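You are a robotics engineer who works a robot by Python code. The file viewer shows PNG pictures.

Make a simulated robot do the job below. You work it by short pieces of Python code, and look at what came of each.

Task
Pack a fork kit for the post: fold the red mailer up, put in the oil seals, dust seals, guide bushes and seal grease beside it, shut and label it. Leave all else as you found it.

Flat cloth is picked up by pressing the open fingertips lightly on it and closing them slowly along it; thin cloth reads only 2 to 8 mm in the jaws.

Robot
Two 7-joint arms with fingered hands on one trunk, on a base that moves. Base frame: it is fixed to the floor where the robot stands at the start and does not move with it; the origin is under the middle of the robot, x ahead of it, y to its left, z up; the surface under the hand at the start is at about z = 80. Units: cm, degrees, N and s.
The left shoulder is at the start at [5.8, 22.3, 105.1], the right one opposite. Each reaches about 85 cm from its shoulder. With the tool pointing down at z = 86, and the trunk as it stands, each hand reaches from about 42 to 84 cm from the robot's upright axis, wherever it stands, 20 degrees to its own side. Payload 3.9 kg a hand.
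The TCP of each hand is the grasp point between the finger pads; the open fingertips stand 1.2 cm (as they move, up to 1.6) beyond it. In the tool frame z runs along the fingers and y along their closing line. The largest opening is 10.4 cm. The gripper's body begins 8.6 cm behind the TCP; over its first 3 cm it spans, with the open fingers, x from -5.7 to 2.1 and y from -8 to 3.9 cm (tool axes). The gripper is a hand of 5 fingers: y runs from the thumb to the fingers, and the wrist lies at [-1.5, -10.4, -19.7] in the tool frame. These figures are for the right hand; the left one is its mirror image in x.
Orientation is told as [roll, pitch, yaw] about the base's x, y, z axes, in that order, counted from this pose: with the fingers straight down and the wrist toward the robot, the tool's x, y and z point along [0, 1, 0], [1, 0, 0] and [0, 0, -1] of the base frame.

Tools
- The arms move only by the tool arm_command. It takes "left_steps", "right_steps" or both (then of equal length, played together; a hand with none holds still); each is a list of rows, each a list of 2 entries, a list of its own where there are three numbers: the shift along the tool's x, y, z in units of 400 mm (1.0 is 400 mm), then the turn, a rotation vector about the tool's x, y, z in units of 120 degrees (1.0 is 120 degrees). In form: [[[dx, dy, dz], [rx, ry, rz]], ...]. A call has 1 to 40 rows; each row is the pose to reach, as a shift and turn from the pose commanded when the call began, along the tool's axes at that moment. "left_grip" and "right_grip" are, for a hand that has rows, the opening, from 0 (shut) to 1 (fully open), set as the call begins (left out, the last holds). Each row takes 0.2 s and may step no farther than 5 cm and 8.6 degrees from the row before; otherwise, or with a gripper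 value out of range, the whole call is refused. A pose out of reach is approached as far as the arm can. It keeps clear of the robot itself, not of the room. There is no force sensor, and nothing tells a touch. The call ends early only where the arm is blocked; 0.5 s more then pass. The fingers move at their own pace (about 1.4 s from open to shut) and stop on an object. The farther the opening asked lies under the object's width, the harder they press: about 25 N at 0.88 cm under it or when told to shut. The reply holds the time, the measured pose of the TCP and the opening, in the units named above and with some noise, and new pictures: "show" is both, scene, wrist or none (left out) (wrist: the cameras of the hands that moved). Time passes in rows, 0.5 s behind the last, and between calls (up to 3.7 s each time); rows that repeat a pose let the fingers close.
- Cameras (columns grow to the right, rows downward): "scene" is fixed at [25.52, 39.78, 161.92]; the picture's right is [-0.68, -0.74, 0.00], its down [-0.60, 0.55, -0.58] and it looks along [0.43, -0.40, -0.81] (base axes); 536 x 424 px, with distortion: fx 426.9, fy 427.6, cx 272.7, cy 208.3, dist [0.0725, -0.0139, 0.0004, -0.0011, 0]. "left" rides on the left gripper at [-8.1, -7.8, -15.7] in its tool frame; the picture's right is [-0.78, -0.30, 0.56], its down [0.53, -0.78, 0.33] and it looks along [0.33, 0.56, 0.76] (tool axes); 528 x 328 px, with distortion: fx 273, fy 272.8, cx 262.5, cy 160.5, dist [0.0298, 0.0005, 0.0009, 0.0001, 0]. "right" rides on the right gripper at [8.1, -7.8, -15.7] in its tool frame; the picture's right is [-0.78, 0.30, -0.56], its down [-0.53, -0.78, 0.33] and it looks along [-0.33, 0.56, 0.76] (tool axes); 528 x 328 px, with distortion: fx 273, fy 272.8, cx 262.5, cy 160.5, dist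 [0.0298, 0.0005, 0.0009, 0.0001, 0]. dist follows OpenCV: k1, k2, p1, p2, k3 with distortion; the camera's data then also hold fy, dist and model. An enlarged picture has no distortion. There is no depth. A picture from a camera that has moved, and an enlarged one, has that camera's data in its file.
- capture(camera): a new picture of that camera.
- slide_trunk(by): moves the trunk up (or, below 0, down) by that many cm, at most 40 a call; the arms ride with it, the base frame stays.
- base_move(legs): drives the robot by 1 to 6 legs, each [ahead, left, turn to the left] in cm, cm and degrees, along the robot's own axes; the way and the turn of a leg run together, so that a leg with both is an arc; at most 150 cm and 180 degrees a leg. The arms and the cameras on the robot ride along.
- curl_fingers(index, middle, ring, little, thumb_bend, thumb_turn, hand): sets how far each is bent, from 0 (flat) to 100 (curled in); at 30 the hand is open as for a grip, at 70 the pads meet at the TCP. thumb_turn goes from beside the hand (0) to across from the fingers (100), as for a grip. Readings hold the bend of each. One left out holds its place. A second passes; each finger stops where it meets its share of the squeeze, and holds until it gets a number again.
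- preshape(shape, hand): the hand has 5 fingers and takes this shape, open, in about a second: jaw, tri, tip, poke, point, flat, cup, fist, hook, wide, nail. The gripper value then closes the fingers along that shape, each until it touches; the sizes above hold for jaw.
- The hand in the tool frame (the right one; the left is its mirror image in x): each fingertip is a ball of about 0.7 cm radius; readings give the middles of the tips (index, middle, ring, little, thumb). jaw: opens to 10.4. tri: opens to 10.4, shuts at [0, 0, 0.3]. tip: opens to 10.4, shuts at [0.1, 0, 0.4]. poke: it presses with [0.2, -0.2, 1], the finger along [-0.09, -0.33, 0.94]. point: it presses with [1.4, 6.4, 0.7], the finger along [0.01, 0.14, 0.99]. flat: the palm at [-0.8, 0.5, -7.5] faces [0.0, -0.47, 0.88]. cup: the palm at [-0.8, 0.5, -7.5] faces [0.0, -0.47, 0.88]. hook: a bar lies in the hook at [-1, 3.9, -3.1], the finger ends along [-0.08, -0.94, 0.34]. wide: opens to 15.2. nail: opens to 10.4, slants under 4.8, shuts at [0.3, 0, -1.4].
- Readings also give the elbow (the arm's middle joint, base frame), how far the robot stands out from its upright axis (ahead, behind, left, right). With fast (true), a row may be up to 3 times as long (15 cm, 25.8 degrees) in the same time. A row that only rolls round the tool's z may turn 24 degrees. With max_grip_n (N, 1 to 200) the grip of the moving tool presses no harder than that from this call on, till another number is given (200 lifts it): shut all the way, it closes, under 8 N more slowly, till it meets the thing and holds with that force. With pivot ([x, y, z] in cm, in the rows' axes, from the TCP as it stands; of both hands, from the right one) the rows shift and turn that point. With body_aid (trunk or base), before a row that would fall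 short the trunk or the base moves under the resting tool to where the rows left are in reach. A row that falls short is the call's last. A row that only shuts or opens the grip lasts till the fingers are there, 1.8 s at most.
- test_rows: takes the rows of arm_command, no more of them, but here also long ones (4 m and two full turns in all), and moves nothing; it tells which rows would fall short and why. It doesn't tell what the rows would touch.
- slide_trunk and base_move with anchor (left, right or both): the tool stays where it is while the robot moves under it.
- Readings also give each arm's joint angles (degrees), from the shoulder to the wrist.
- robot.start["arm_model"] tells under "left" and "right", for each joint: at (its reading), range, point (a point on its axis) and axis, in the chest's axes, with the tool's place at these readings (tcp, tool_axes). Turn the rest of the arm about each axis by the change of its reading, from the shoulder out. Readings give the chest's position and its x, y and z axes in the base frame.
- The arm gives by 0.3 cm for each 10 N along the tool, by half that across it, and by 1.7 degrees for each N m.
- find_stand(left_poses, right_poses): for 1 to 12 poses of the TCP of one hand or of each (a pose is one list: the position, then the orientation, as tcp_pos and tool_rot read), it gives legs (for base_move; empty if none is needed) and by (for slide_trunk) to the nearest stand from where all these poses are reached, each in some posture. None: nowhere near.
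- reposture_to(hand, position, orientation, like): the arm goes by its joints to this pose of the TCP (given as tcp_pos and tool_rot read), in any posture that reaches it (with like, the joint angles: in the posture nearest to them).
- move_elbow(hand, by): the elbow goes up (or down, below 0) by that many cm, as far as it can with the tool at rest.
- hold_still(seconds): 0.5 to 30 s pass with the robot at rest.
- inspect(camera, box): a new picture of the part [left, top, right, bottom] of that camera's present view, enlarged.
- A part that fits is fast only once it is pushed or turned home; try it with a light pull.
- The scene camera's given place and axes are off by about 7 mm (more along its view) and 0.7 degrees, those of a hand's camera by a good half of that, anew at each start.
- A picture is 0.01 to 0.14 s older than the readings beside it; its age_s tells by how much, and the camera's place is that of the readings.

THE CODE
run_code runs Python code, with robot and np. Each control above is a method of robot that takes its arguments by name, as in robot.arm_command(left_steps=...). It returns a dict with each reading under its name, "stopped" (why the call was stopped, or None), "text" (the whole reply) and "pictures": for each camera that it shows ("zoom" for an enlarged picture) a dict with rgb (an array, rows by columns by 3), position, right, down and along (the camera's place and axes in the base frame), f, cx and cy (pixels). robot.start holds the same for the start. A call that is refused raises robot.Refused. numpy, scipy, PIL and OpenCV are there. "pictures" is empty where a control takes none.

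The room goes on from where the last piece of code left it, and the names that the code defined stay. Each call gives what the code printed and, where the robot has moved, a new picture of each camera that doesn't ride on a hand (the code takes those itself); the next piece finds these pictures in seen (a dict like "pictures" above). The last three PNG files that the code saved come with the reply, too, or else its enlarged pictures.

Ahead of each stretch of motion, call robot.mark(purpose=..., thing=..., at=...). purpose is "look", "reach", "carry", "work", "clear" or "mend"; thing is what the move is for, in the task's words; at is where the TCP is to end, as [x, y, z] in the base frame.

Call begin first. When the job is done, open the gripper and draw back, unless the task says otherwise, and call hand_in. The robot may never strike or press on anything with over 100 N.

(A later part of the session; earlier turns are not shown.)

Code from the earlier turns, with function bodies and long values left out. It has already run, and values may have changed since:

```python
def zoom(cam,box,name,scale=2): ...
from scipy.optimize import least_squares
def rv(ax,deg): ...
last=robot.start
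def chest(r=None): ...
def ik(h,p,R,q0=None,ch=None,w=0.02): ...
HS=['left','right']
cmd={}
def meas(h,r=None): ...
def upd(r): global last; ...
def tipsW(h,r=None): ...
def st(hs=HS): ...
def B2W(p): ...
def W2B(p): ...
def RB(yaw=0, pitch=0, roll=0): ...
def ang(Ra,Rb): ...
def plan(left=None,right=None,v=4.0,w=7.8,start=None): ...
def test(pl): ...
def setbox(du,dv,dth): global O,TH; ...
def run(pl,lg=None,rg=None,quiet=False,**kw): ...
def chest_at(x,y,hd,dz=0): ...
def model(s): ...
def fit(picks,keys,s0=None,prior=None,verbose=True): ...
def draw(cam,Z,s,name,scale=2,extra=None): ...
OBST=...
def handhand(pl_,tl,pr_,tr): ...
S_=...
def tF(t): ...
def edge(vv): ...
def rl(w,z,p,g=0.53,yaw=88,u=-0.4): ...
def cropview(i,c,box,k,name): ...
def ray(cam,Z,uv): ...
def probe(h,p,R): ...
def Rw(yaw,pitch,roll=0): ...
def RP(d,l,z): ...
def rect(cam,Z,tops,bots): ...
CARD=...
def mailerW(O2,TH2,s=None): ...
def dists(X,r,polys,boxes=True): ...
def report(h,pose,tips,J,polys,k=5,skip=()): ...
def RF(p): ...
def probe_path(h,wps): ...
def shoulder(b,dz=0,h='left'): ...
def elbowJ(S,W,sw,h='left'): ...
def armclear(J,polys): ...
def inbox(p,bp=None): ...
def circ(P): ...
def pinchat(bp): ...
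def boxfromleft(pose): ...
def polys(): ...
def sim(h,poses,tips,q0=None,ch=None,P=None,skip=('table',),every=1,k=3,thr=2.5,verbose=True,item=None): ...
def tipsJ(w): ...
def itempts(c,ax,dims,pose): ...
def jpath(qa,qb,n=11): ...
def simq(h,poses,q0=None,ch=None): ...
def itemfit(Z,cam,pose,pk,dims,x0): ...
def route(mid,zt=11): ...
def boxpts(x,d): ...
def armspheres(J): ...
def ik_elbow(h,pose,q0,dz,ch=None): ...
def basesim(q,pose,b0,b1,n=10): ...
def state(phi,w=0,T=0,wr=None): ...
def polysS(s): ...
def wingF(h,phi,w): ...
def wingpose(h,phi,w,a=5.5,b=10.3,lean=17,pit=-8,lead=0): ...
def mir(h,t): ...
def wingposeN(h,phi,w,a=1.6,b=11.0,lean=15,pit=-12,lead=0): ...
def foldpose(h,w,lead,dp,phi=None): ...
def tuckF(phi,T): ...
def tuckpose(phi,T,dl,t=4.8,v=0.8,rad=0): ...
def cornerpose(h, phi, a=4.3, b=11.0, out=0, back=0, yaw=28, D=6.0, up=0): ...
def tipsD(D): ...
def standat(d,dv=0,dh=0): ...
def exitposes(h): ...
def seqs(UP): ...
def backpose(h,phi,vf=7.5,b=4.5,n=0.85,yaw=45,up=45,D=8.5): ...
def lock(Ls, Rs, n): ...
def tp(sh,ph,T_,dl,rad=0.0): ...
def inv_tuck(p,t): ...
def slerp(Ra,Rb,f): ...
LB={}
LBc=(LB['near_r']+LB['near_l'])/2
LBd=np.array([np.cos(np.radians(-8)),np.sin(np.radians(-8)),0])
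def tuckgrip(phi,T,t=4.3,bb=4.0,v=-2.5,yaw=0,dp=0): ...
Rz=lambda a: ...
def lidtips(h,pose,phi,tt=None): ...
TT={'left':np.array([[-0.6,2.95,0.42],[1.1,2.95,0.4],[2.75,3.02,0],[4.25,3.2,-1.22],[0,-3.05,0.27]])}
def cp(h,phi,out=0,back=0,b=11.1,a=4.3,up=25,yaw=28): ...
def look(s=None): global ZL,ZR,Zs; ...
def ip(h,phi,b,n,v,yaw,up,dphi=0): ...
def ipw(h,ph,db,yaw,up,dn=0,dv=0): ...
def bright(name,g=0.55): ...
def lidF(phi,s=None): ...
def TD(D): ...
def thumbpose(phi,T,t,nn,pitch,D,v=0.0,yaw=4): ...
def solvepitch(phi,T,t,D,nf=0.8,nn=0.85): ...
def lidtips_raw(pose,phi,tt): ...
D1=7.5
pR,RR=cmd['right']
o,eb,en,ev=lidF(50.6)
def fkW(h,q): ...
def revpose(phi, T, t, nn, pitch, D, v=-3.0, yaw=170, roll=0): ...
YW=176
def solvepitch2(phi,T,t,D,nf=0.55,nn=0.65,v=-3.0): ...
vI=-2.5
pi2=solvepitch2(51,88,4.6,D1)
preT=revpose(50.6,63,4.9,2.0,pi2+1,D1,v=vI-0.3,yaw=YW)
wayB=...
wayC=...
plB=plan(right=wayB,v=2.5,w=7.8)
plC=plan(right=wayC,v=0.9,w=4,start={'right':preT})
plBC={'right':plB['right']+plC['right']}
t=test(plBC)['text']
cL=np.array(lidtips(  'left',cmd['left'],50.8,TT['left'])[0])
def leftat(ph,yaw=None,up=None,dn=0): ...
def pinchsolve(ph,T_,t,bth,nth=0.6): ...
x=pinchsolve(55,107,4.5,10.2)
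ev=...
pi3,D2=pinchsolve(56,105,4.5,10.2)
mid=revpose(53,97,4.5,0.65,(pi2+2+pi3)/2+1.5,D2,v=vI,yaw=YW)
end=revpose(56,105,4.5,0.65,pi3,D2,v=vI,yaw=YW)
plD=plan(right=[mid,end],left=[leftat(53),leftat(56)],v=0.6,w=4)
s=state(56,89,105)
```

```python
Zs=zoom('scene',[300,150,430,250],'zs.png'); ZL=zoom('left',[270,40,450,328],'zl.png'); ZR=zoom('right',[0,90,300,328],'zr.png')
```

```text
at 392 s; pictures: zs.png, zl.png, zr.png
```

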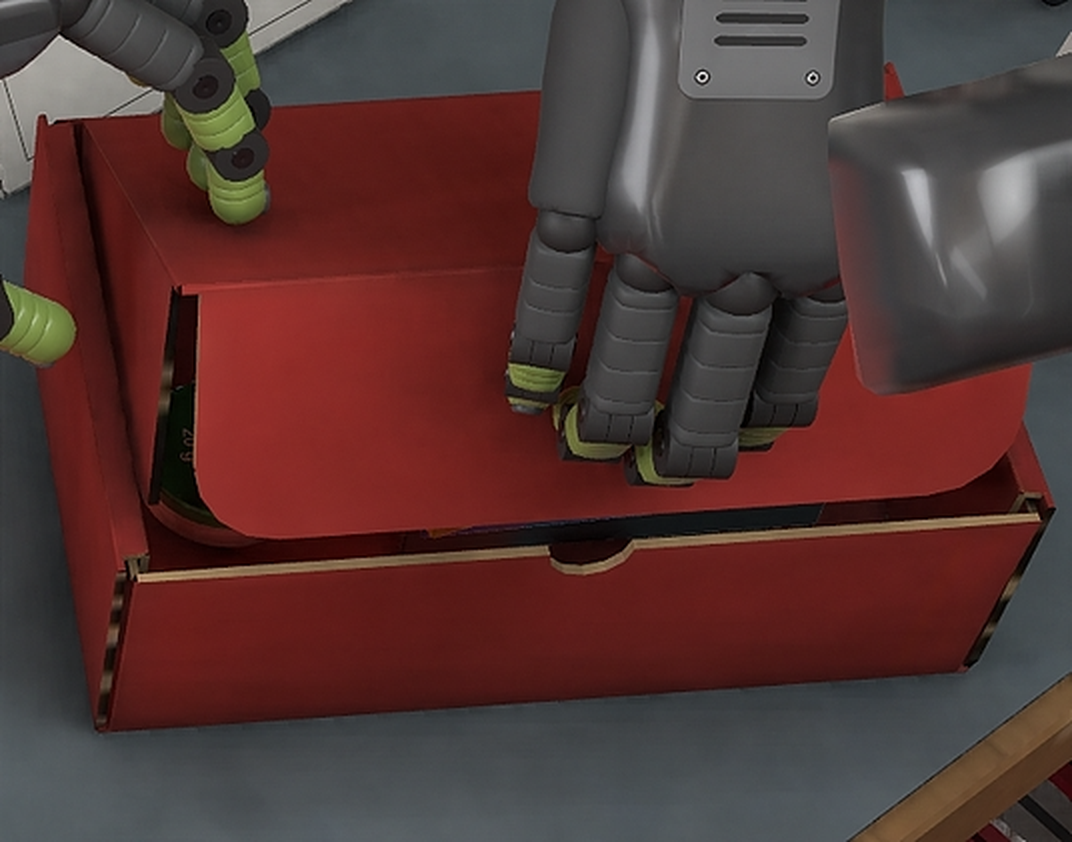

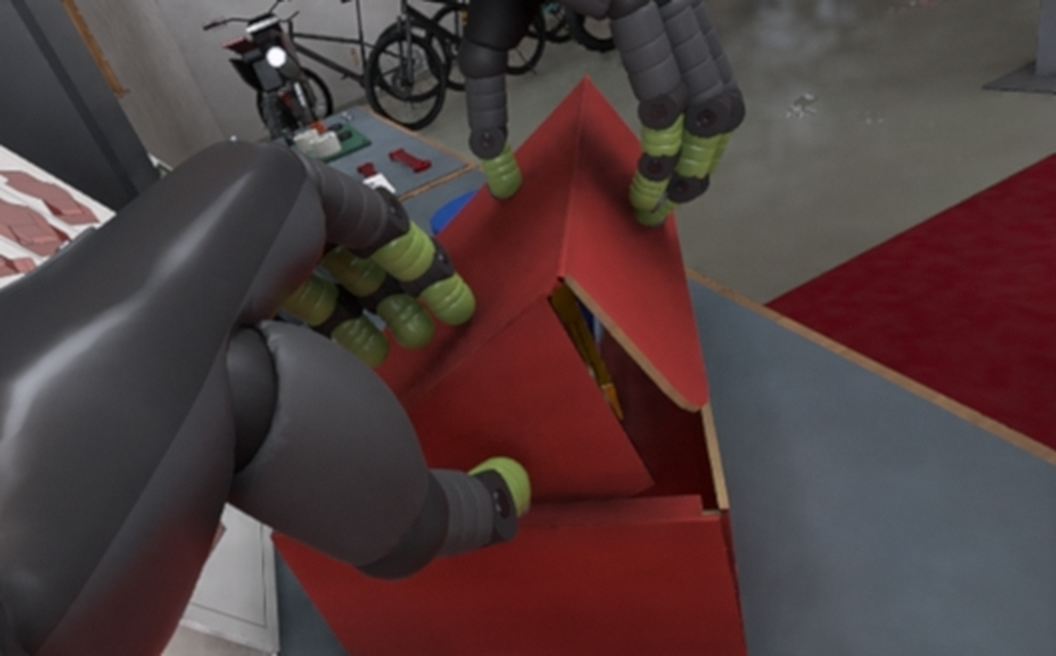

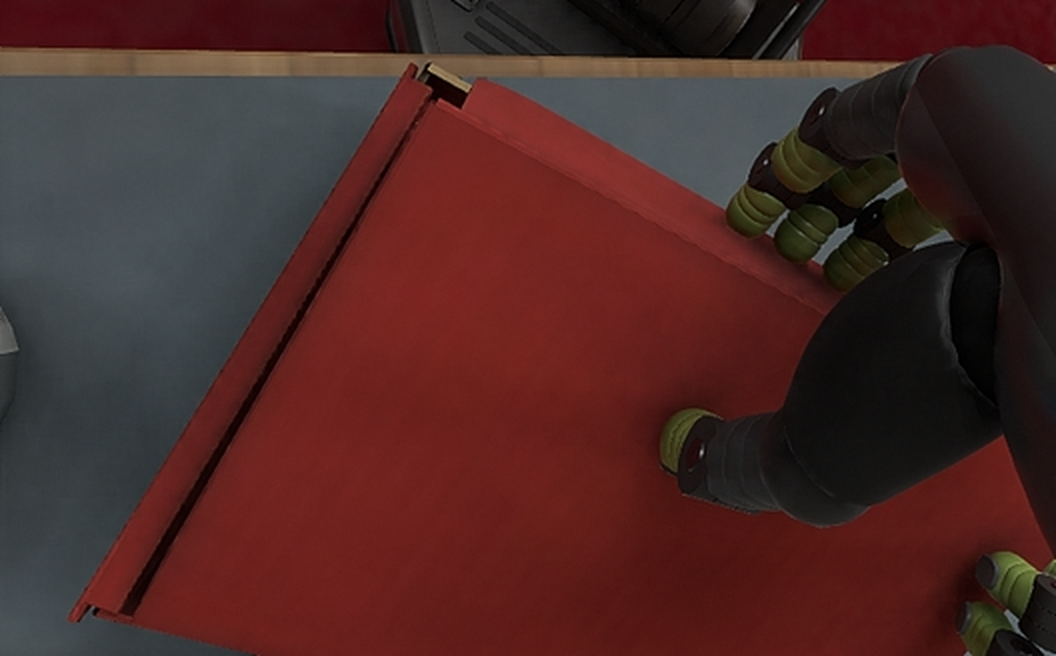

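```python
PK=[('scene',Zs,{('F',1):(104,730),('F',2):(135,577),('F',3):(1040,517),('F',0):(966,670),('notch',1):(592,570),('L',2):(176,291),('T',4):(268,537),('T',5):(925,495),('T',1):(198,294),('wl',6):(154,503)}),
    ('left',ZL,{('T',1):(563,279),('L',3):(586,77),('wl',6):(654,485),('F',2):(724,509),('T',4):(703,406)}),
    ('right',ZR,{('L',3):(437,102),('F',3):(427,66),('L',0):(133,618),('T',0):(461,108)})]
s0=state(58,88,100); s0['du']=0.6
s=fit(PK,['du','dv','dz','yaw','L','B','wl','T','F'],s0,prior={'B':0.1,'F':0.1,'tilt':0.1})
draw('scene',Zs,s,'zs.png'); draw('left',ZL,s,'zl.png'); draw('right',ZR,s,'zr.png')
M=model(s); print([W2B(x).round(2).tolist() for x in M['L']]); print([W2B(x).round(2).tolist() for x in M['F']]);print([W2B(x).round(2).tolist() for x in M['T']])
print([W2B(x).round(2).tolist() for x in tipsW('right')],W2B(tipsW('left')[0]), W2B(ZL['position']))
```

```text
{'du': 0.69, 'dv': -0.05, 'dz': 0.08, 'yaw': 0.44, 'L': 57.8, 'B': 90.4, 'wl': 89.51, 'T': 99.61, 'F': 89.1} rms 0.101 max 0.28
[[8.4, -10.99, 7.92], [8.23, 11.01, 7.92], [-4.39, 10.91, 15.75], [-4.22, -11.09, 15.75]]
[[-6.9, -11.86, 0.2], [-7.08, 11.64, 0.2], [-7.2, 11.64, 7.92], [-7.02, -11.86, 7.92]]
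[[-4.23, -10.59, 15.75], [-4.39, 10.41, 15.75], [-6.33, 10.4, 10.98], [-6.86, 9.79, 9.68], [-7.07, 8.39, 9.13], [-6.94, -8.61, 9.13], [-6.71, -10.01, 9.68], [-6.17, -10.6, 10.98]]
[[-6.72, -2.53, 12.28], [-6.74, -0.85, 12.34], [-6.53, 0.81, 12.7], [-6.67, 2.3, 13.97], [-0.47, -2.33, 14.17]] [-0.59  8.73 14.48] [-8.4  25.22 24.15]
at 392 s; pictures: zs.png, zl.png, zr.png
```

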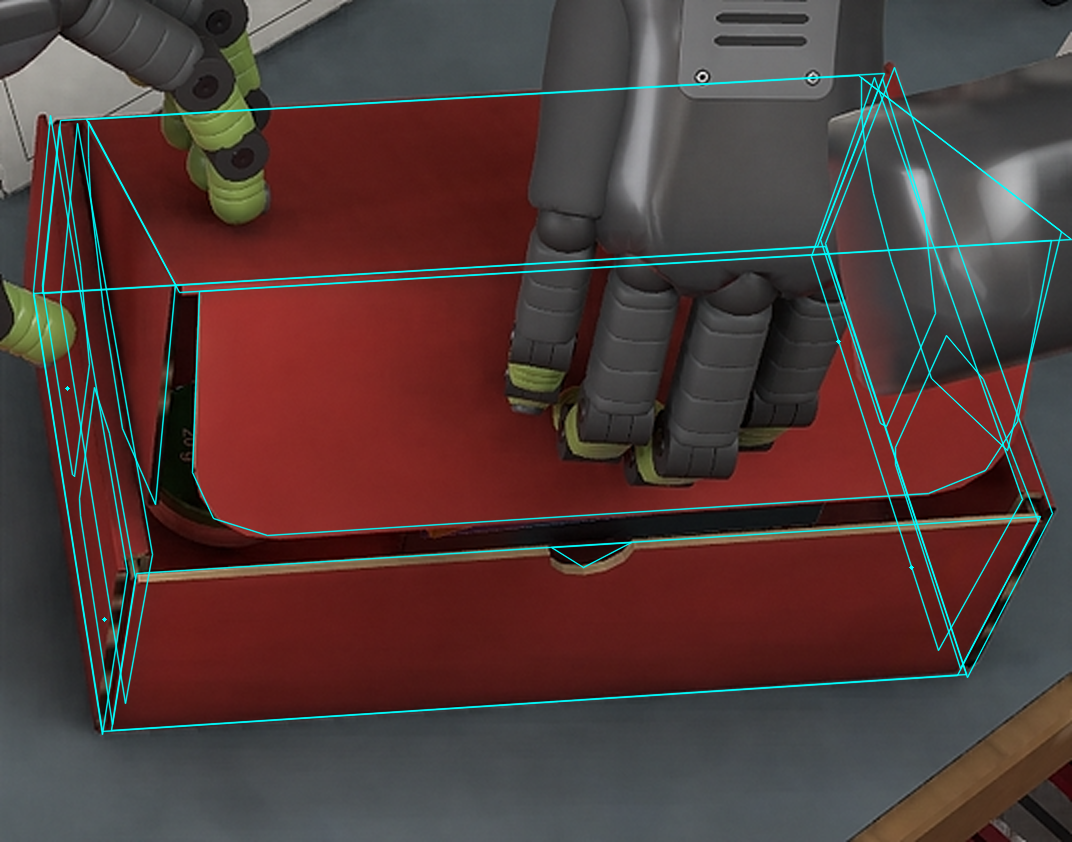

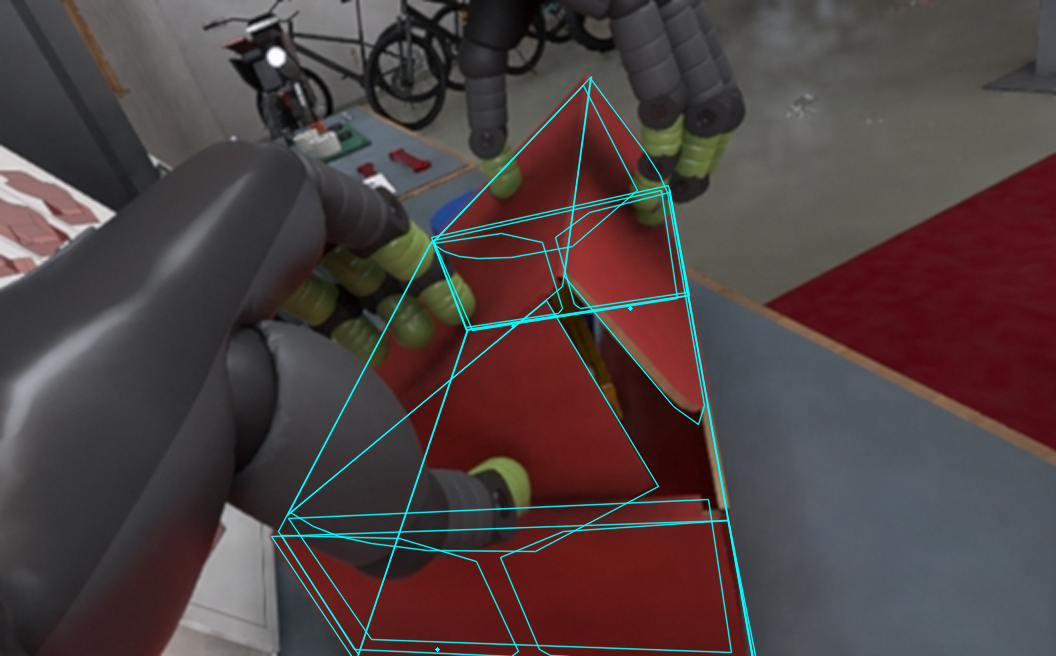

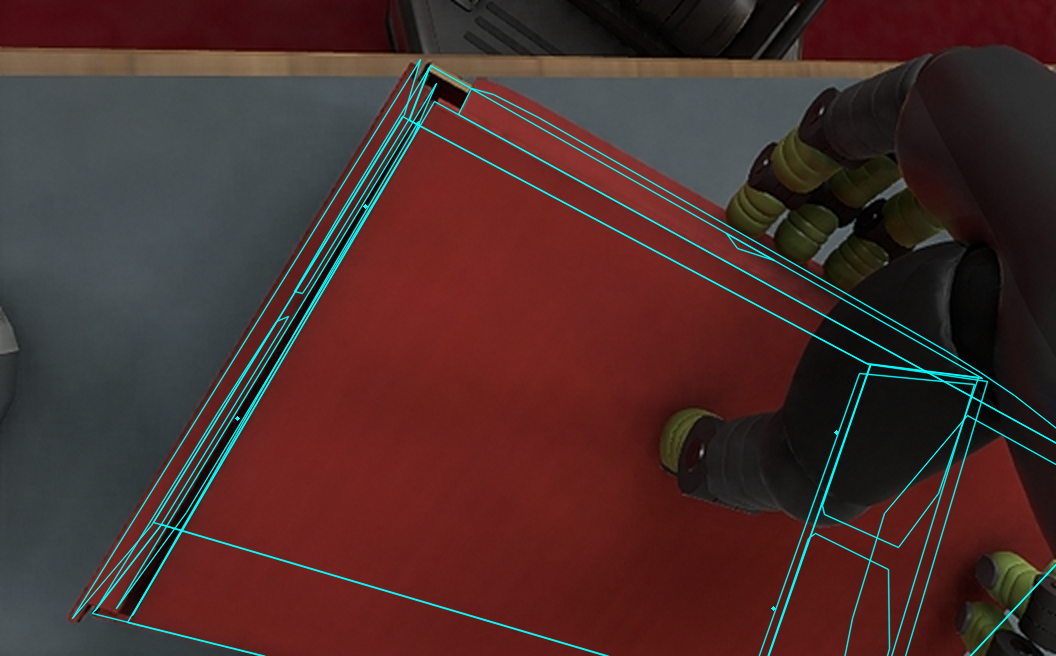

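```python
print({k:v for k,v in last.items() if k.startswith('right')})
```

```text
{'right_tcp_pos': [50.66, -14.8, 93.6], 'right_tool_rot': [-1.0, 15.7, 137.6], 'right_opening': 5.16, 'right_shape': 'jaw', 'right_bend': [50.0, 48.0, 50.0, 53.0, 52.0, 100.0], 'right_fingertips': [[0.62, 3.31, 0.43], [-1.06, 3.43, 0.36], [-2.73, 3.24, 0.07], [-4.23, 3.13, -1.19], [-0.03, -3.19, 0.3]], 'right_joint angles': [111.0, 12.7, -94.0, 89.3, -56.1, 93.4, 76.0], 'right_elbow': [28.6, -32.24, 115.42], "right joints allow a turn about the tool's z of": [90.0, -250.0]}
at 392 s; pictures: none, as the robot has not moved
```

```python
robot.mark(purpose='work',thing='red mailer: push the tuck flap in',at=[float(x) for x in cmd['right'][0]])
r=upd(robot.curl_fingers(index=56.5,middle=55.5,ring=56.5,hand='right'))
print(last['right_bend'],last['right_fingertips']); st()
Zs=zoom('scene',[300,150,430,250],'zs.png'); ZL=zoom('left',[270,40,450,328],'zl.png'); ZR=zoom('right',[0,90,300,328],'zr.png')
```

```text
[54.0, 53.0, 55.0, 54.0, 52.0, 100.0] [[0.62, 2.64, 0.47], [-1.07, 2.87, 0.43], [-2.82, 2.64, 0.09], [-4.23, 3.13, -1.19], [-0.03, -3.19, 0.3]]
left [61.13 -5.98 93.13] [ -23.2  -31.1 -105. ] err [ 0.15 -0.06  0.32] open 4.48 q [ 60.  65. -53. 110. 134. -49. -42.]
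right [ 50.69 -14.82  93.58] [ -0.9  15.6 137.7] err [ 0.01 -0.02 -0.08] open 4.46 q [111.  13. -94.  89. -56.  94.  76.]
at 392 s; pictures: scene, zs.png, zl.png, zr.png
```

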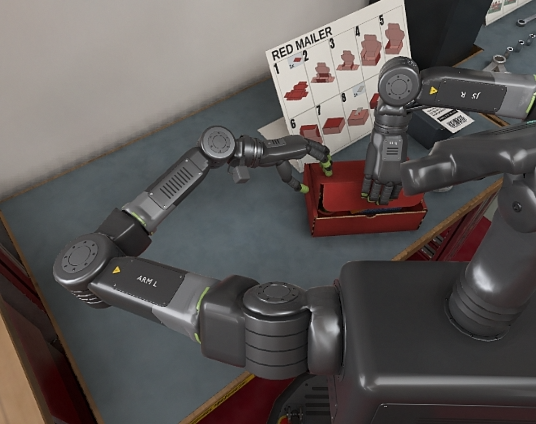

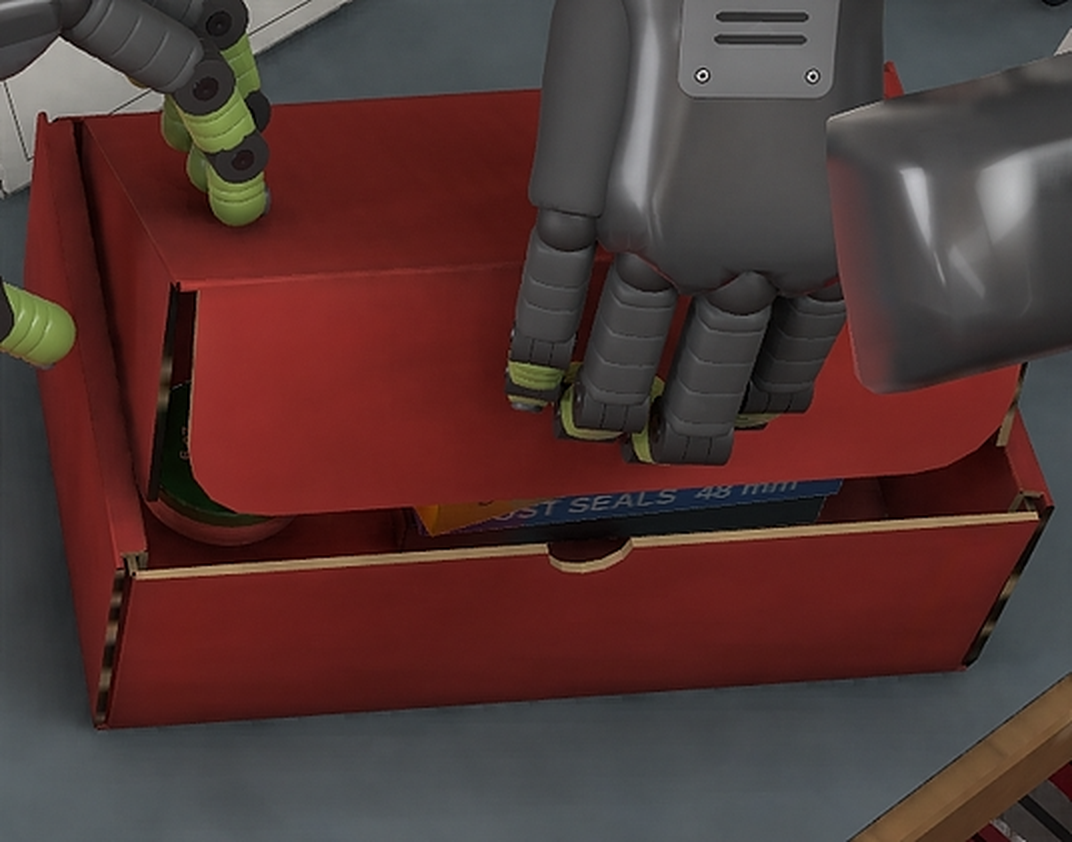

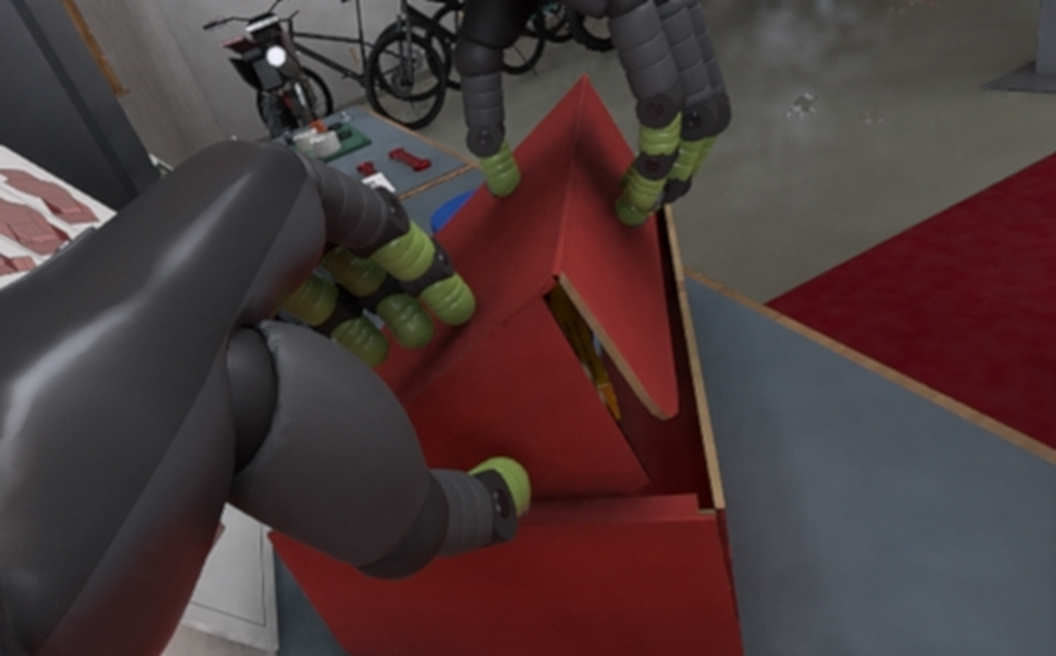

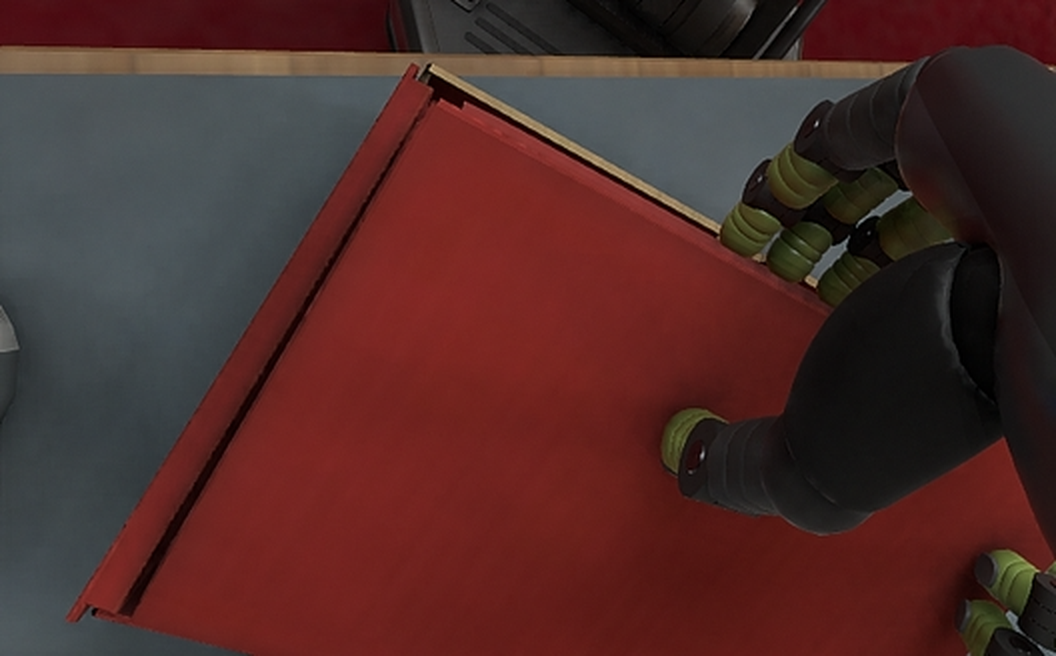

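```python
setbox(0.75,-0.05,0.6); S_['B']=90.2; S_['dz']=0.1; S_['F']=89.1
o,eb,en,ev=lidF(58)
def rotH(pose,deg,shift=(0,0,0)):
    o,eb,en,ev=lidF(0); Q=rv(ev,-deg); return (o+Q@(pose[0]-o)+np.array(shift),Q@pose[1])
print(lidtips('left',meas('left'),58)[0], lidtips('left',rotH(meas('left'),10),68)[0])
cL=np.array(lidtips('left',cmd['left'],58,TT['left'])[0]); eL=(meas('left')[0]-cmd['left'][0]); print(cL,eL)
def leftat(ph,dn=0): return ip('left',ph,cL[0],cL[1]+dn,cL[2],57,15)
wayR=[rotH(cmd['right'],d) for d in (3.3,6.6,10)]
plE=plan(right=wayR,left=[leftat(63,-0.1),leftat(68,-0.2)],v=0.7,w=3)
print(len(plE['right']),test(plE)['text'][:22])
tt=np.array(last['right_fingertips'])
print(report('right',wayR[-1],tt,None,polysS(state(68,88,106)),5))
print(report('left',plE['left'][-1],TT['left'],None,polysS(state(68,88,106)),5))
robot.mark(purpose='work',thing='red mailer: shut the lid, tuck inside the front wall',at=[float(x) for x in wayR[-1][0]])
r=run(plE)
Zs=zoom('scene',[300,150,430,250],'zs.png'); ZL=zoom('left',[270,40,450,328],'zl.png'); ZR=zoom('right',[0,90,300,328],'zr.png')
```

```text
box [ 55.38 -15.87  80.  ] -37.732413402523214
[11.0, 0.89, 8.77] [11.0, 0.89, 8.77]
[10.93  0.56  8.61] [ 0.15 -0.06  0.32]
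every row is in reach
left fingertips at the last pose, as now bent (base frame): [[58.9, -7.7, 92.5], [60.3, -8.5, 92.2], [61.8, -9.2, 92.3], [63.6, -9.7, 93.2], [61.5, -3.3, 89.5]]
right fingertips at the last pose, as now bent (base frame): [[48.1, -13.3, 89.8], [49.1, -11.9, 89.7], [50.2, -10.7, 90.1], [50.5, -9.0, 91.2], [52.3, -16.4, 92.4]]
4 every row is in reach

{'m_L:thumb3': -0.3, 'm_T:ring3': -0.0, 'm_F:middle3': 1.0, 'm_wr:thumb3': 7.8, 'm_wl:little3': 8.1}
{'m_L:index3': -0.5, 'm_sl:thumb3': 1.3, 'm_wl:middle3': 1.4, 'm_eFl:thumb3': 1.8, 'm_il:thumb3': 1.9}
left [60.53 -5.23 91.37] [ -10.6  -30.6 -113.9] err [0.02 0.2  0.23] open 4.54 q [ 58.  67. -52. 114. 129. -47. -49.]
right [ 50.05 -14.28  91.37] [ -2.   25.9 137.4] err [ 0.01  0.02 -0.12] open 4.4 q [112.  15. -96. 101. -65.  84.  83.]
at 394 s; pictures: scene, zs.png, zl.png, zr.png
```

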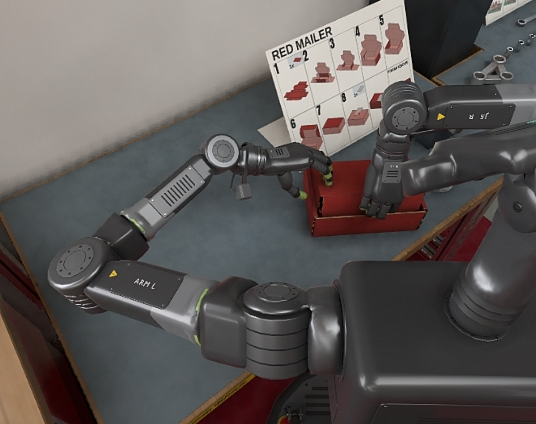

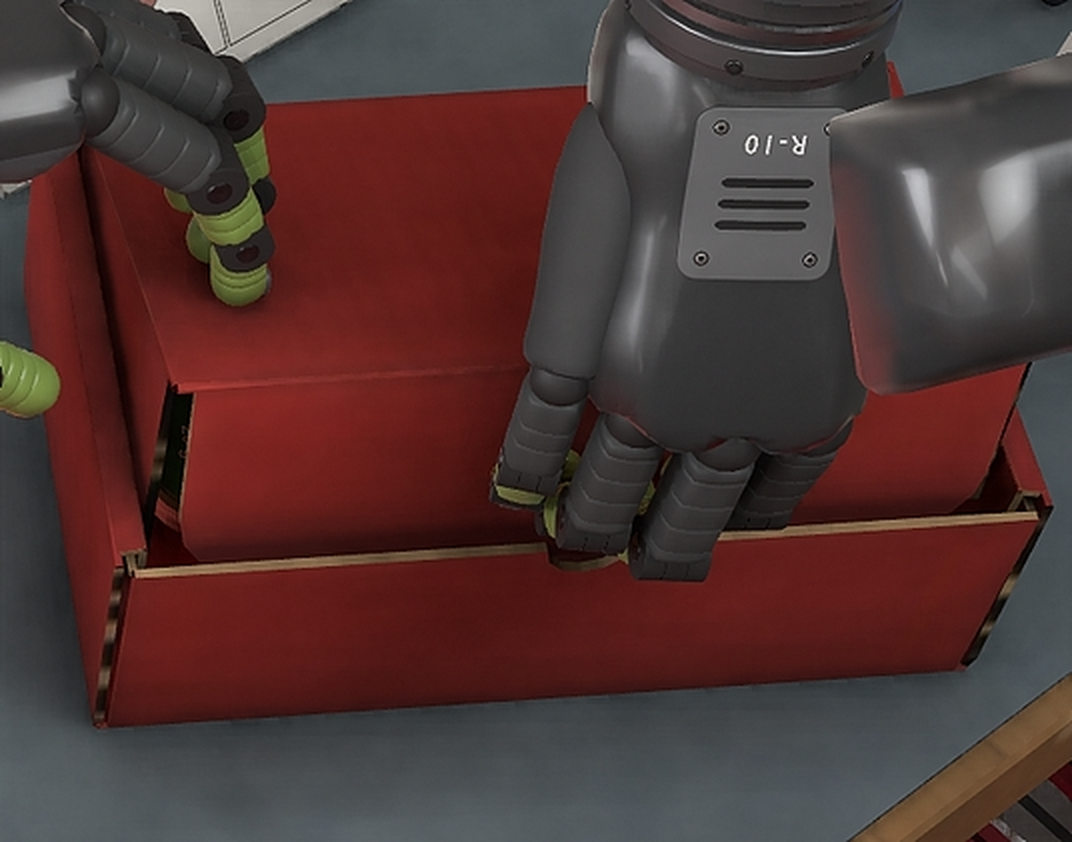

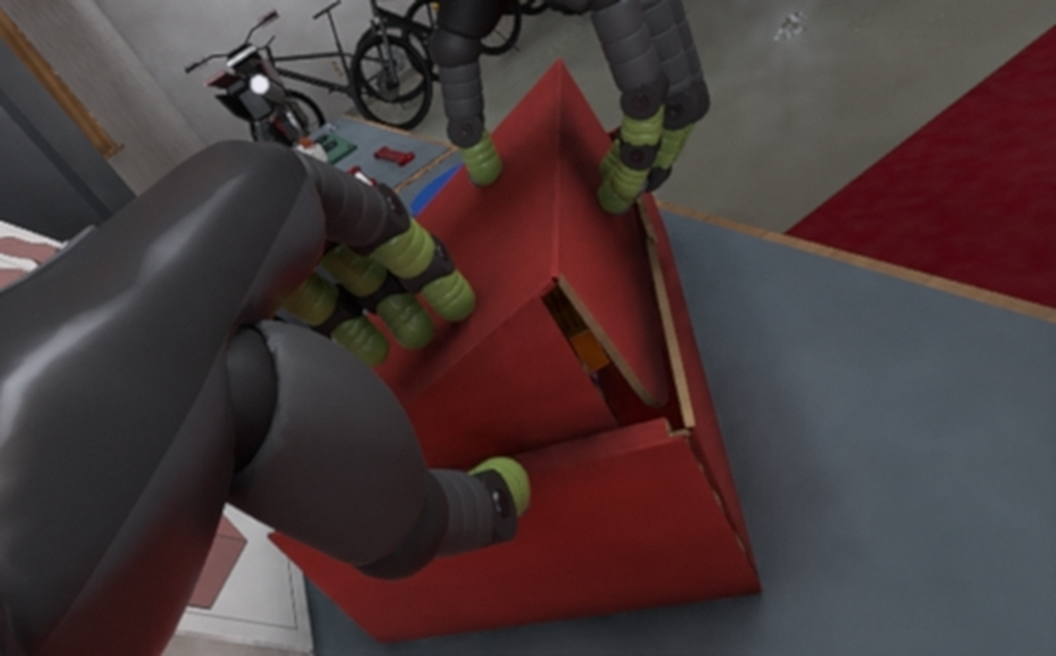

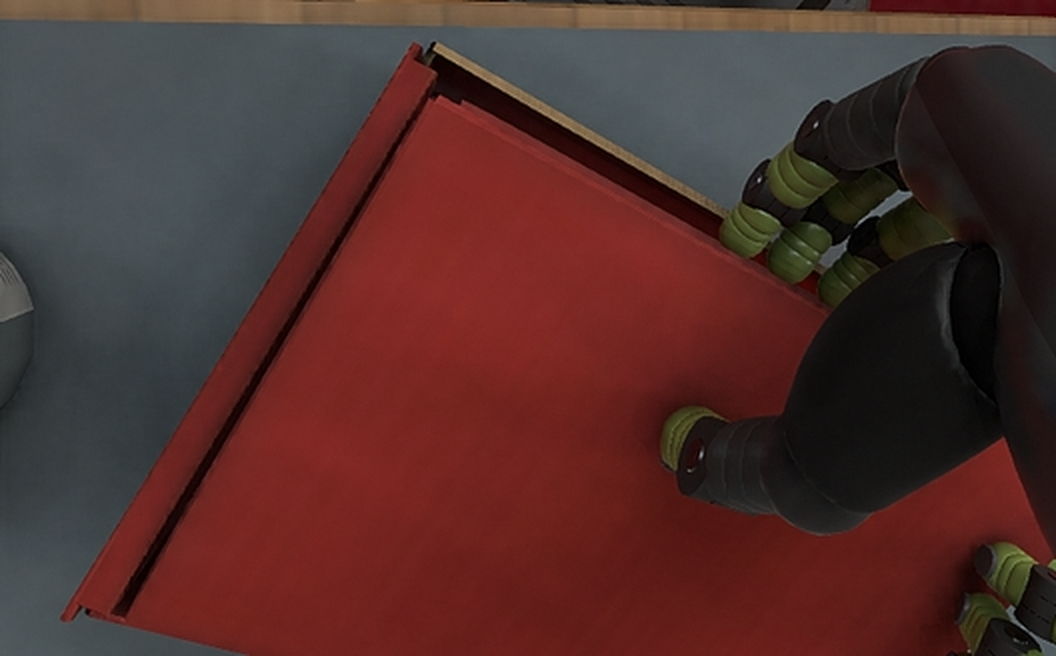

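```python
qn=np.array(last['right_joint angles'],float); pR,RR=cmd['right']
def pickpose(back=0,pitch=70,up=0,inn=1.2,lat=0.0):
    R=Rw(-8,pitch,0); return (LBc+inn*LBd+lat*R[:,0]-back*LBd+np.array([0,0,up]),R)
def placepose(pitch=70,u=-4.0,v=-2.0,z=11.8): return (B2W([u,v,z]),RB(0,pitch,0))
print(ang(RR,pickpose()[1]))
for d,dv,dh in ((None,0,0),(50,0.7,-3.8),(54,0.7,-3.8),(52,-4,-3.8)):
    ch=chest() if d is None else chest_at(*standat(d,dv,dh))
    print('stand',d,dv)
    for nm,po,seeds in (('pick',pickpose(),([61,35,-59,49,19,37,44],[83,55,-111,86,-90,-47,172])),('place',placepose(),([43,20,-75,117,119,77,-101],[55,20,-100,129,-63,-103,79]))):
        for sd in seeds:
            q=np.array(sd,float)
            for _ in range(3): q,e,J=ik('right',*po,q,ch)
            print('   ',nm,'e%.1f'%e,q.round(0).astype(int).tolist(),J[3].round(0))
print(W2B([20.71,12.55,80]))
```

```text
156.11057277511665
stand None 0
    pick e0.0 [42, 48, -45, 78, 26, 30, 33] [  4. -34.  90.]
    pick e2.7 [83, 54, -112, 86, -90, -51, 172] [  6. -39. 102.]
    place e0.0 [36, 21, -82, 129, 107, 84, -108] [ 13. -25.  81.]
    place e0.0 [56, 20, -100, 129, -64, -102, 79] [ 20. -30.  87.]
stand 50 0.7
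    pick e0.0 [51, 42, -51, 65, 23, 33, 37] [  5. -32.  90.]
    pick e3.8 [79, 49, -104, 78, -90, -45, 172] [  5. -36. 100.]
    place e0.0 [41, 20, -78, 122, 113, 80, -104] [ 11. -23.  82.]
    place e0.0 [59, 21, -96, 122, -58, -97, 84] [ 16. -28.  88.]
stand 54 0.7
    pick e0.0 [59, 35, -56, 51, 20, 38, 41] [  7. -30.  92.]
    pick e5.0 [78, 44, -99, 71, -90, -41, 172] [  5. -34.  99.]
    place e0.0 [44, 20, -75, 117, 117, 77, -101] [ 10. -22.  83.]
    place e0.0 [61, 21, -93, 117, -54, -92, 88] [ 14. -26.  89.]
stand 52 -4
    pick e0.0 [53, 35, -50, 64, 22, 29, 34] [  4. -34.  89.]
    pick e2.8 [78, 43, -102, 73, -90, -44, 172] [  4. -38.  99.]
    place e0.0 [43, 11, -78, 114, 114, 80, -104] [ 11. -23.  82.]
    place e0.0 [60, 13, -94, 114, -56, -95, 84] [ 16. -28.  88.]
[-44.81   1.26   0.  ]
at 394 s; pictures: none, as the robot has not moved
```

```python
preP=pickpose(back=4.5,pitch=68,up=0.3)
qp=np.array([42,48,-45,78,26,30,33.])
for _ in range(3): qp,e,J=ik('right',*preP,qp)
print(qp.round(0),e,preP[0])
cpos,cR=chest()
for f in np.linspace(0,1,7):
    p,R=fkW('right',qn+(qp-qn)*f); print(round(f,2),p.round(1),'z',R[:,2].round(2),'y',R[:,1].round(2),round(ang(R,RR)),round(ang(R,preP[1])))
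# obstacles: tub, dispenser, bench
def boxpoly(c,dx,dy,z0,z1,nm):
    c=np.array(c,float); dx=np.array(dx,float); dy=np.array(dy,float); P_={}
    cs=[c-dx-dy,c+dx-dy,c+dx+dy,c-dx+dy]
    P_[nm+'top']=np.array([[*a,z1] for a in cs])
    for i in range(4): a,b=cs[i],cs[(i+1)%4]; P_[nm+str(i)]=np.array([[*a,z0],[*b,z0],[*b,z1],[*a,z1]])
    return P_
Ld=LBd[:2]; Ll=np.array([-Ld[1],Ld[0]])
ENV=dict(CARD); ENV.update(boxpoly((47.8,-36.5),(4,0),(0,4),80,86.2,'tub')); ENV.update(boxpoly(LBc[:2]+9.1*Ld,5.8*Ld,5.6*Ll,80,87.2,'disp'))
ENV['bench']=np.array([[41.1+0.098*-110,-110,80],[100,-110,80],[100,55,80],[41.1+0.098*55,55,80]])
print(list(CARD), 'OBST' , list(OBST) if isinstance(OBST,dict) else type(OBST))
```

```text
[ 36.  55. -42.  86.  29.  28.  32.] 1.8830802774490754e-11 [ 48.   -48.4   87.61]
0.0 [ 50.1 -14.3  91.2] z [ 0.34 -0.27 -0.9 ] y [-0.66  0.61 -0.44] 0 156
0.17 [50.4 -8.3 91.8] z [ 0.34  0.23 -0.91] y [-0.61  0.79 -0.03] 33 132
0.33 [52.5 -7.5 95.5] z [ 0.46  0.57 -0.69] y [-0.46  0.81  0.36] 63 105
0.5 [ 55.4 -13.   98.8] z [ 0.66  0.63 -0.41] y [-0.26  0.7   0.67] 91 78
0.67 [ 56.8 -23.6  98.6] z [ 0.86  0.46 -0.23] y [-0.03  0.49  0.87] 116 51
0.83 [ 54.6 -36.5  94.4] z [ 0.96  0.16 -0.23] y [0.19 0.23 0.95] 138 25
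1.0 [ 48.  -48.4  87.6] z [ 0.92 -0.13 -0.37] y [ 0.37 -0.05  0.93] 156 0
['board', 'foot', 'leg'] OBST ['table', 'cabinet', 'wall', 'tub', 'dispenser']
at 394 s; pictures: none, as the robot has not moved
```

```python
Rf=lambda f: fkW('right',qn+(qp-qn)*f)[1]
def mixR(f): return slerp(Rf(f),slerp(RR,preP[1],f),0.5)
wayR=[(pR+np.array([-0.5,0.3,3.2]),mixR(0.04)),(np.array([49.8,-17.0,97.5]),mixR(0.22)),(np.array([49.5,-26,99.]),mixR(0.48)),(np.array([48.3,-38,96.5]),mixR(0.73)),(np.array([46.8,-46.3,90.8]),mixR(0.93)),preP]
plR=plan(right=wayR,v=3.2,w=8.0)
n=len(plR['right']); print(n,test(plR)['text'][:22])
P=dict(ENV); P.update(polysS(state(72,88,100)))
q=sim('right',plR['right'],TD(7.0),P=P,skip=(),thr=2.5)
cL2=np.array(lidtips('left',cmd['left'],68,TT['left'])[0]); print(cL2, lidtips('left',meas('left'),68)[0])
plL=plan(left=[leftat(75,-0.2),leftat(83,-0.2),leftat(90.5,-0.2)],v=0.7,w=3.5)
print(len(plL['left']),test(plL)['text'][:22], W2B(plL['left'][-1][0]+plL['left'][-1][1]@TT['left'][0]))
Lr=[cmd['left']]+plL['left']; Lr=Lr+[Lr[-1]]*(n-len(Lr))
print([handhand(a,TT['left'],b,TD(7)) for a,b in zip(Lr[:8:2],plR['right'][:8:2])])
print(report('left',Lr[-1],TT['left'],None,polysS(state(91,88,88)),6))
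```

```text
every row is in reach
right fingertips at the last pose, as now bent (base frame): [[49.5, -48.1, 89.8], [49.4, -49.8, 90.0], [48.8, -51.4, 89.9], [47.5, -52.6, 90.8], [47.1, -48.3, 84.4]]
21 every row is in reach

0 [ 49.7 -14.1  93.2] e0.0 [113, 17, -94, 101, -62, 85, 83] elb [ 27. -33. 116.] {'m_T:middle3': 0.9, 'm_L:ring3': 1.2}
1 [ 49.5 -14.   95.1] e0.0 [112, 20, -91, 100, -58, 85, 82] elb [ 25. -34. 116.] {'m_L:middle3': 1.6, 'm_T:middle3': 1.6}
2 [ 49.6 -14.6  96.2] e0.0 [110, 24, -88, 99, -55, 83, 81] elb [ 23. -36. 115.] {'m_L:index3': 2.1, 'm_T:index3': 2.1}
4 [ 49.8 -16.7  97.4] e0.0 [104, 32, -84, 97, -48, 79, 76] elb [ 19. -38. 112.] {}
8 [ 49.6 -23.   98.8] e0.0 [91, 48, -76, 95, -33, 68, 70] elb [ 11. -40. 106.] {}
12 [ 49.  -32.1  98.2] e0.0 [73, 58, -67, 92, -13, 56, 60] elb [  4. -39. 101.] {}
16 [ 47.5 -42.2  94.4] e0.0 [53, 63, -56, 89, 11, 42, 47] elb [ -1. -36.  97.] {}
20 [ 48.  -48.4  87.6] e0.0 [36, 55, -42, 86, 28, 28, 32] elb [ -1. -34.  91.] {'dispenser:index3': 2.2}
[10.93  0.36  8.61] [11.19, 0.56, 8.75]
every row is in reach
left fingertips at the last pose, as now bent (base frame): [[58.1, -7.2, 88.4], [59.6, -7.9, 88.7], [60.9, -8.5, 89.4], [62.3, -8.7, 90.9], [61.7, -3.4, 85.3]]
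7 every row is in reach
 [-3.28  8.61  8.2 ]
[('index2', 'little3', 7.4), ('index1', 'little3', 7.4), ('index1', 'ring3', 8.9), ('middle1', 'ring3', 11.5)]
{'m_L:index3': -0.4, 'm_sl:thumb3': 0.9, 'm_eFl:thumb3': 1.1, 'm_wl:middle3': 1.4, 'm_il:ring3': 1.5, 'm_eBl:thumb3': 2.8}
at 394 s; pictures: scene
```

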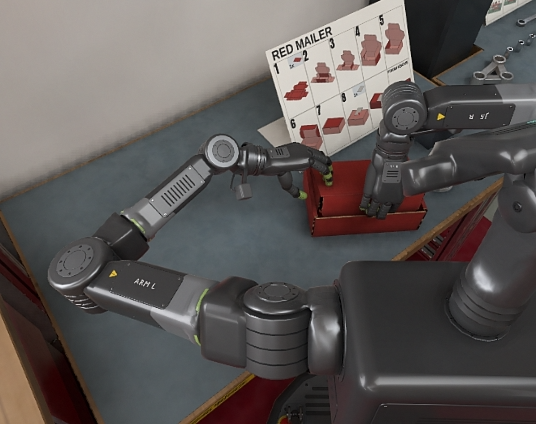

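```python
ENV['label']=np.array([LB['near_r'],LB['near_l'],LB['near_l']+11.4*LBd,LB['near_r']+11.4*LBd])
Lr=[cmd['left']]+plL['left']
Rr=plan(right=wayR[:2],v=1.25,w=4.8)['right']; print(len(Lr),len(Rr))
while len(Rr)<len(Lr): Rr.append(Rr[-1])
while len(Lr)<len(Rr): Lr.append(Lr[-1])
plF={'left':Lr,'right':Rr}; print(test(plF)['text'][:22])
robot.mark(purpose='work',thing='red mailer: press the lid home',at=[float(x) for x in Lr[-1][0]])
r=run(plF,rg=0.53)
Zs=zoom('scene',[285,140,445,260],'zs.png'); ZL=zoom('left',[0,0,528,328],'zl.png'); ZR=zoom('right',[0,0,528,328],'zr.png')
print(W2B(tipsW('left')[0]))
```

```text
8 9
every row is in reach
left fingertips at the last pose, as now bent (base frame): [[58.1, -7.2, 88.4], [59.6, -7.9, 88.7], [60.9, -8.5, 89.4], [62.3, -8.7, 90.9], [61.7, -3.4, 85.3]]
right fingertips at the last pose, as now bent (base frame): [[48.4, -14.8, 96.6], [49.7, -13.9, 97.2], [51.0, -13.5, 98.4], [51.4, -12.8, 100.1], [51.3, -19.9, 97.3]]
every row is in reach

left [60.04 -5.33 87.23] [  15.4  -33.3 -128. ] err [-0.1  -0.18  0.16] open 4.59 q [ 43.  70. -48. 121. 126. -33. -74.]
right [ 49.89 -17.03  97.42] [-26.7   2.5 115.4] err [ 0.09 -0.03 -0.08] open 5.47 q [103.  33. -83.  97. -47.  78.  76.]
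[-3.24  8.39  8.46]
at 396 s; pictures: scene, zs.png, zl.png, zr.png
```

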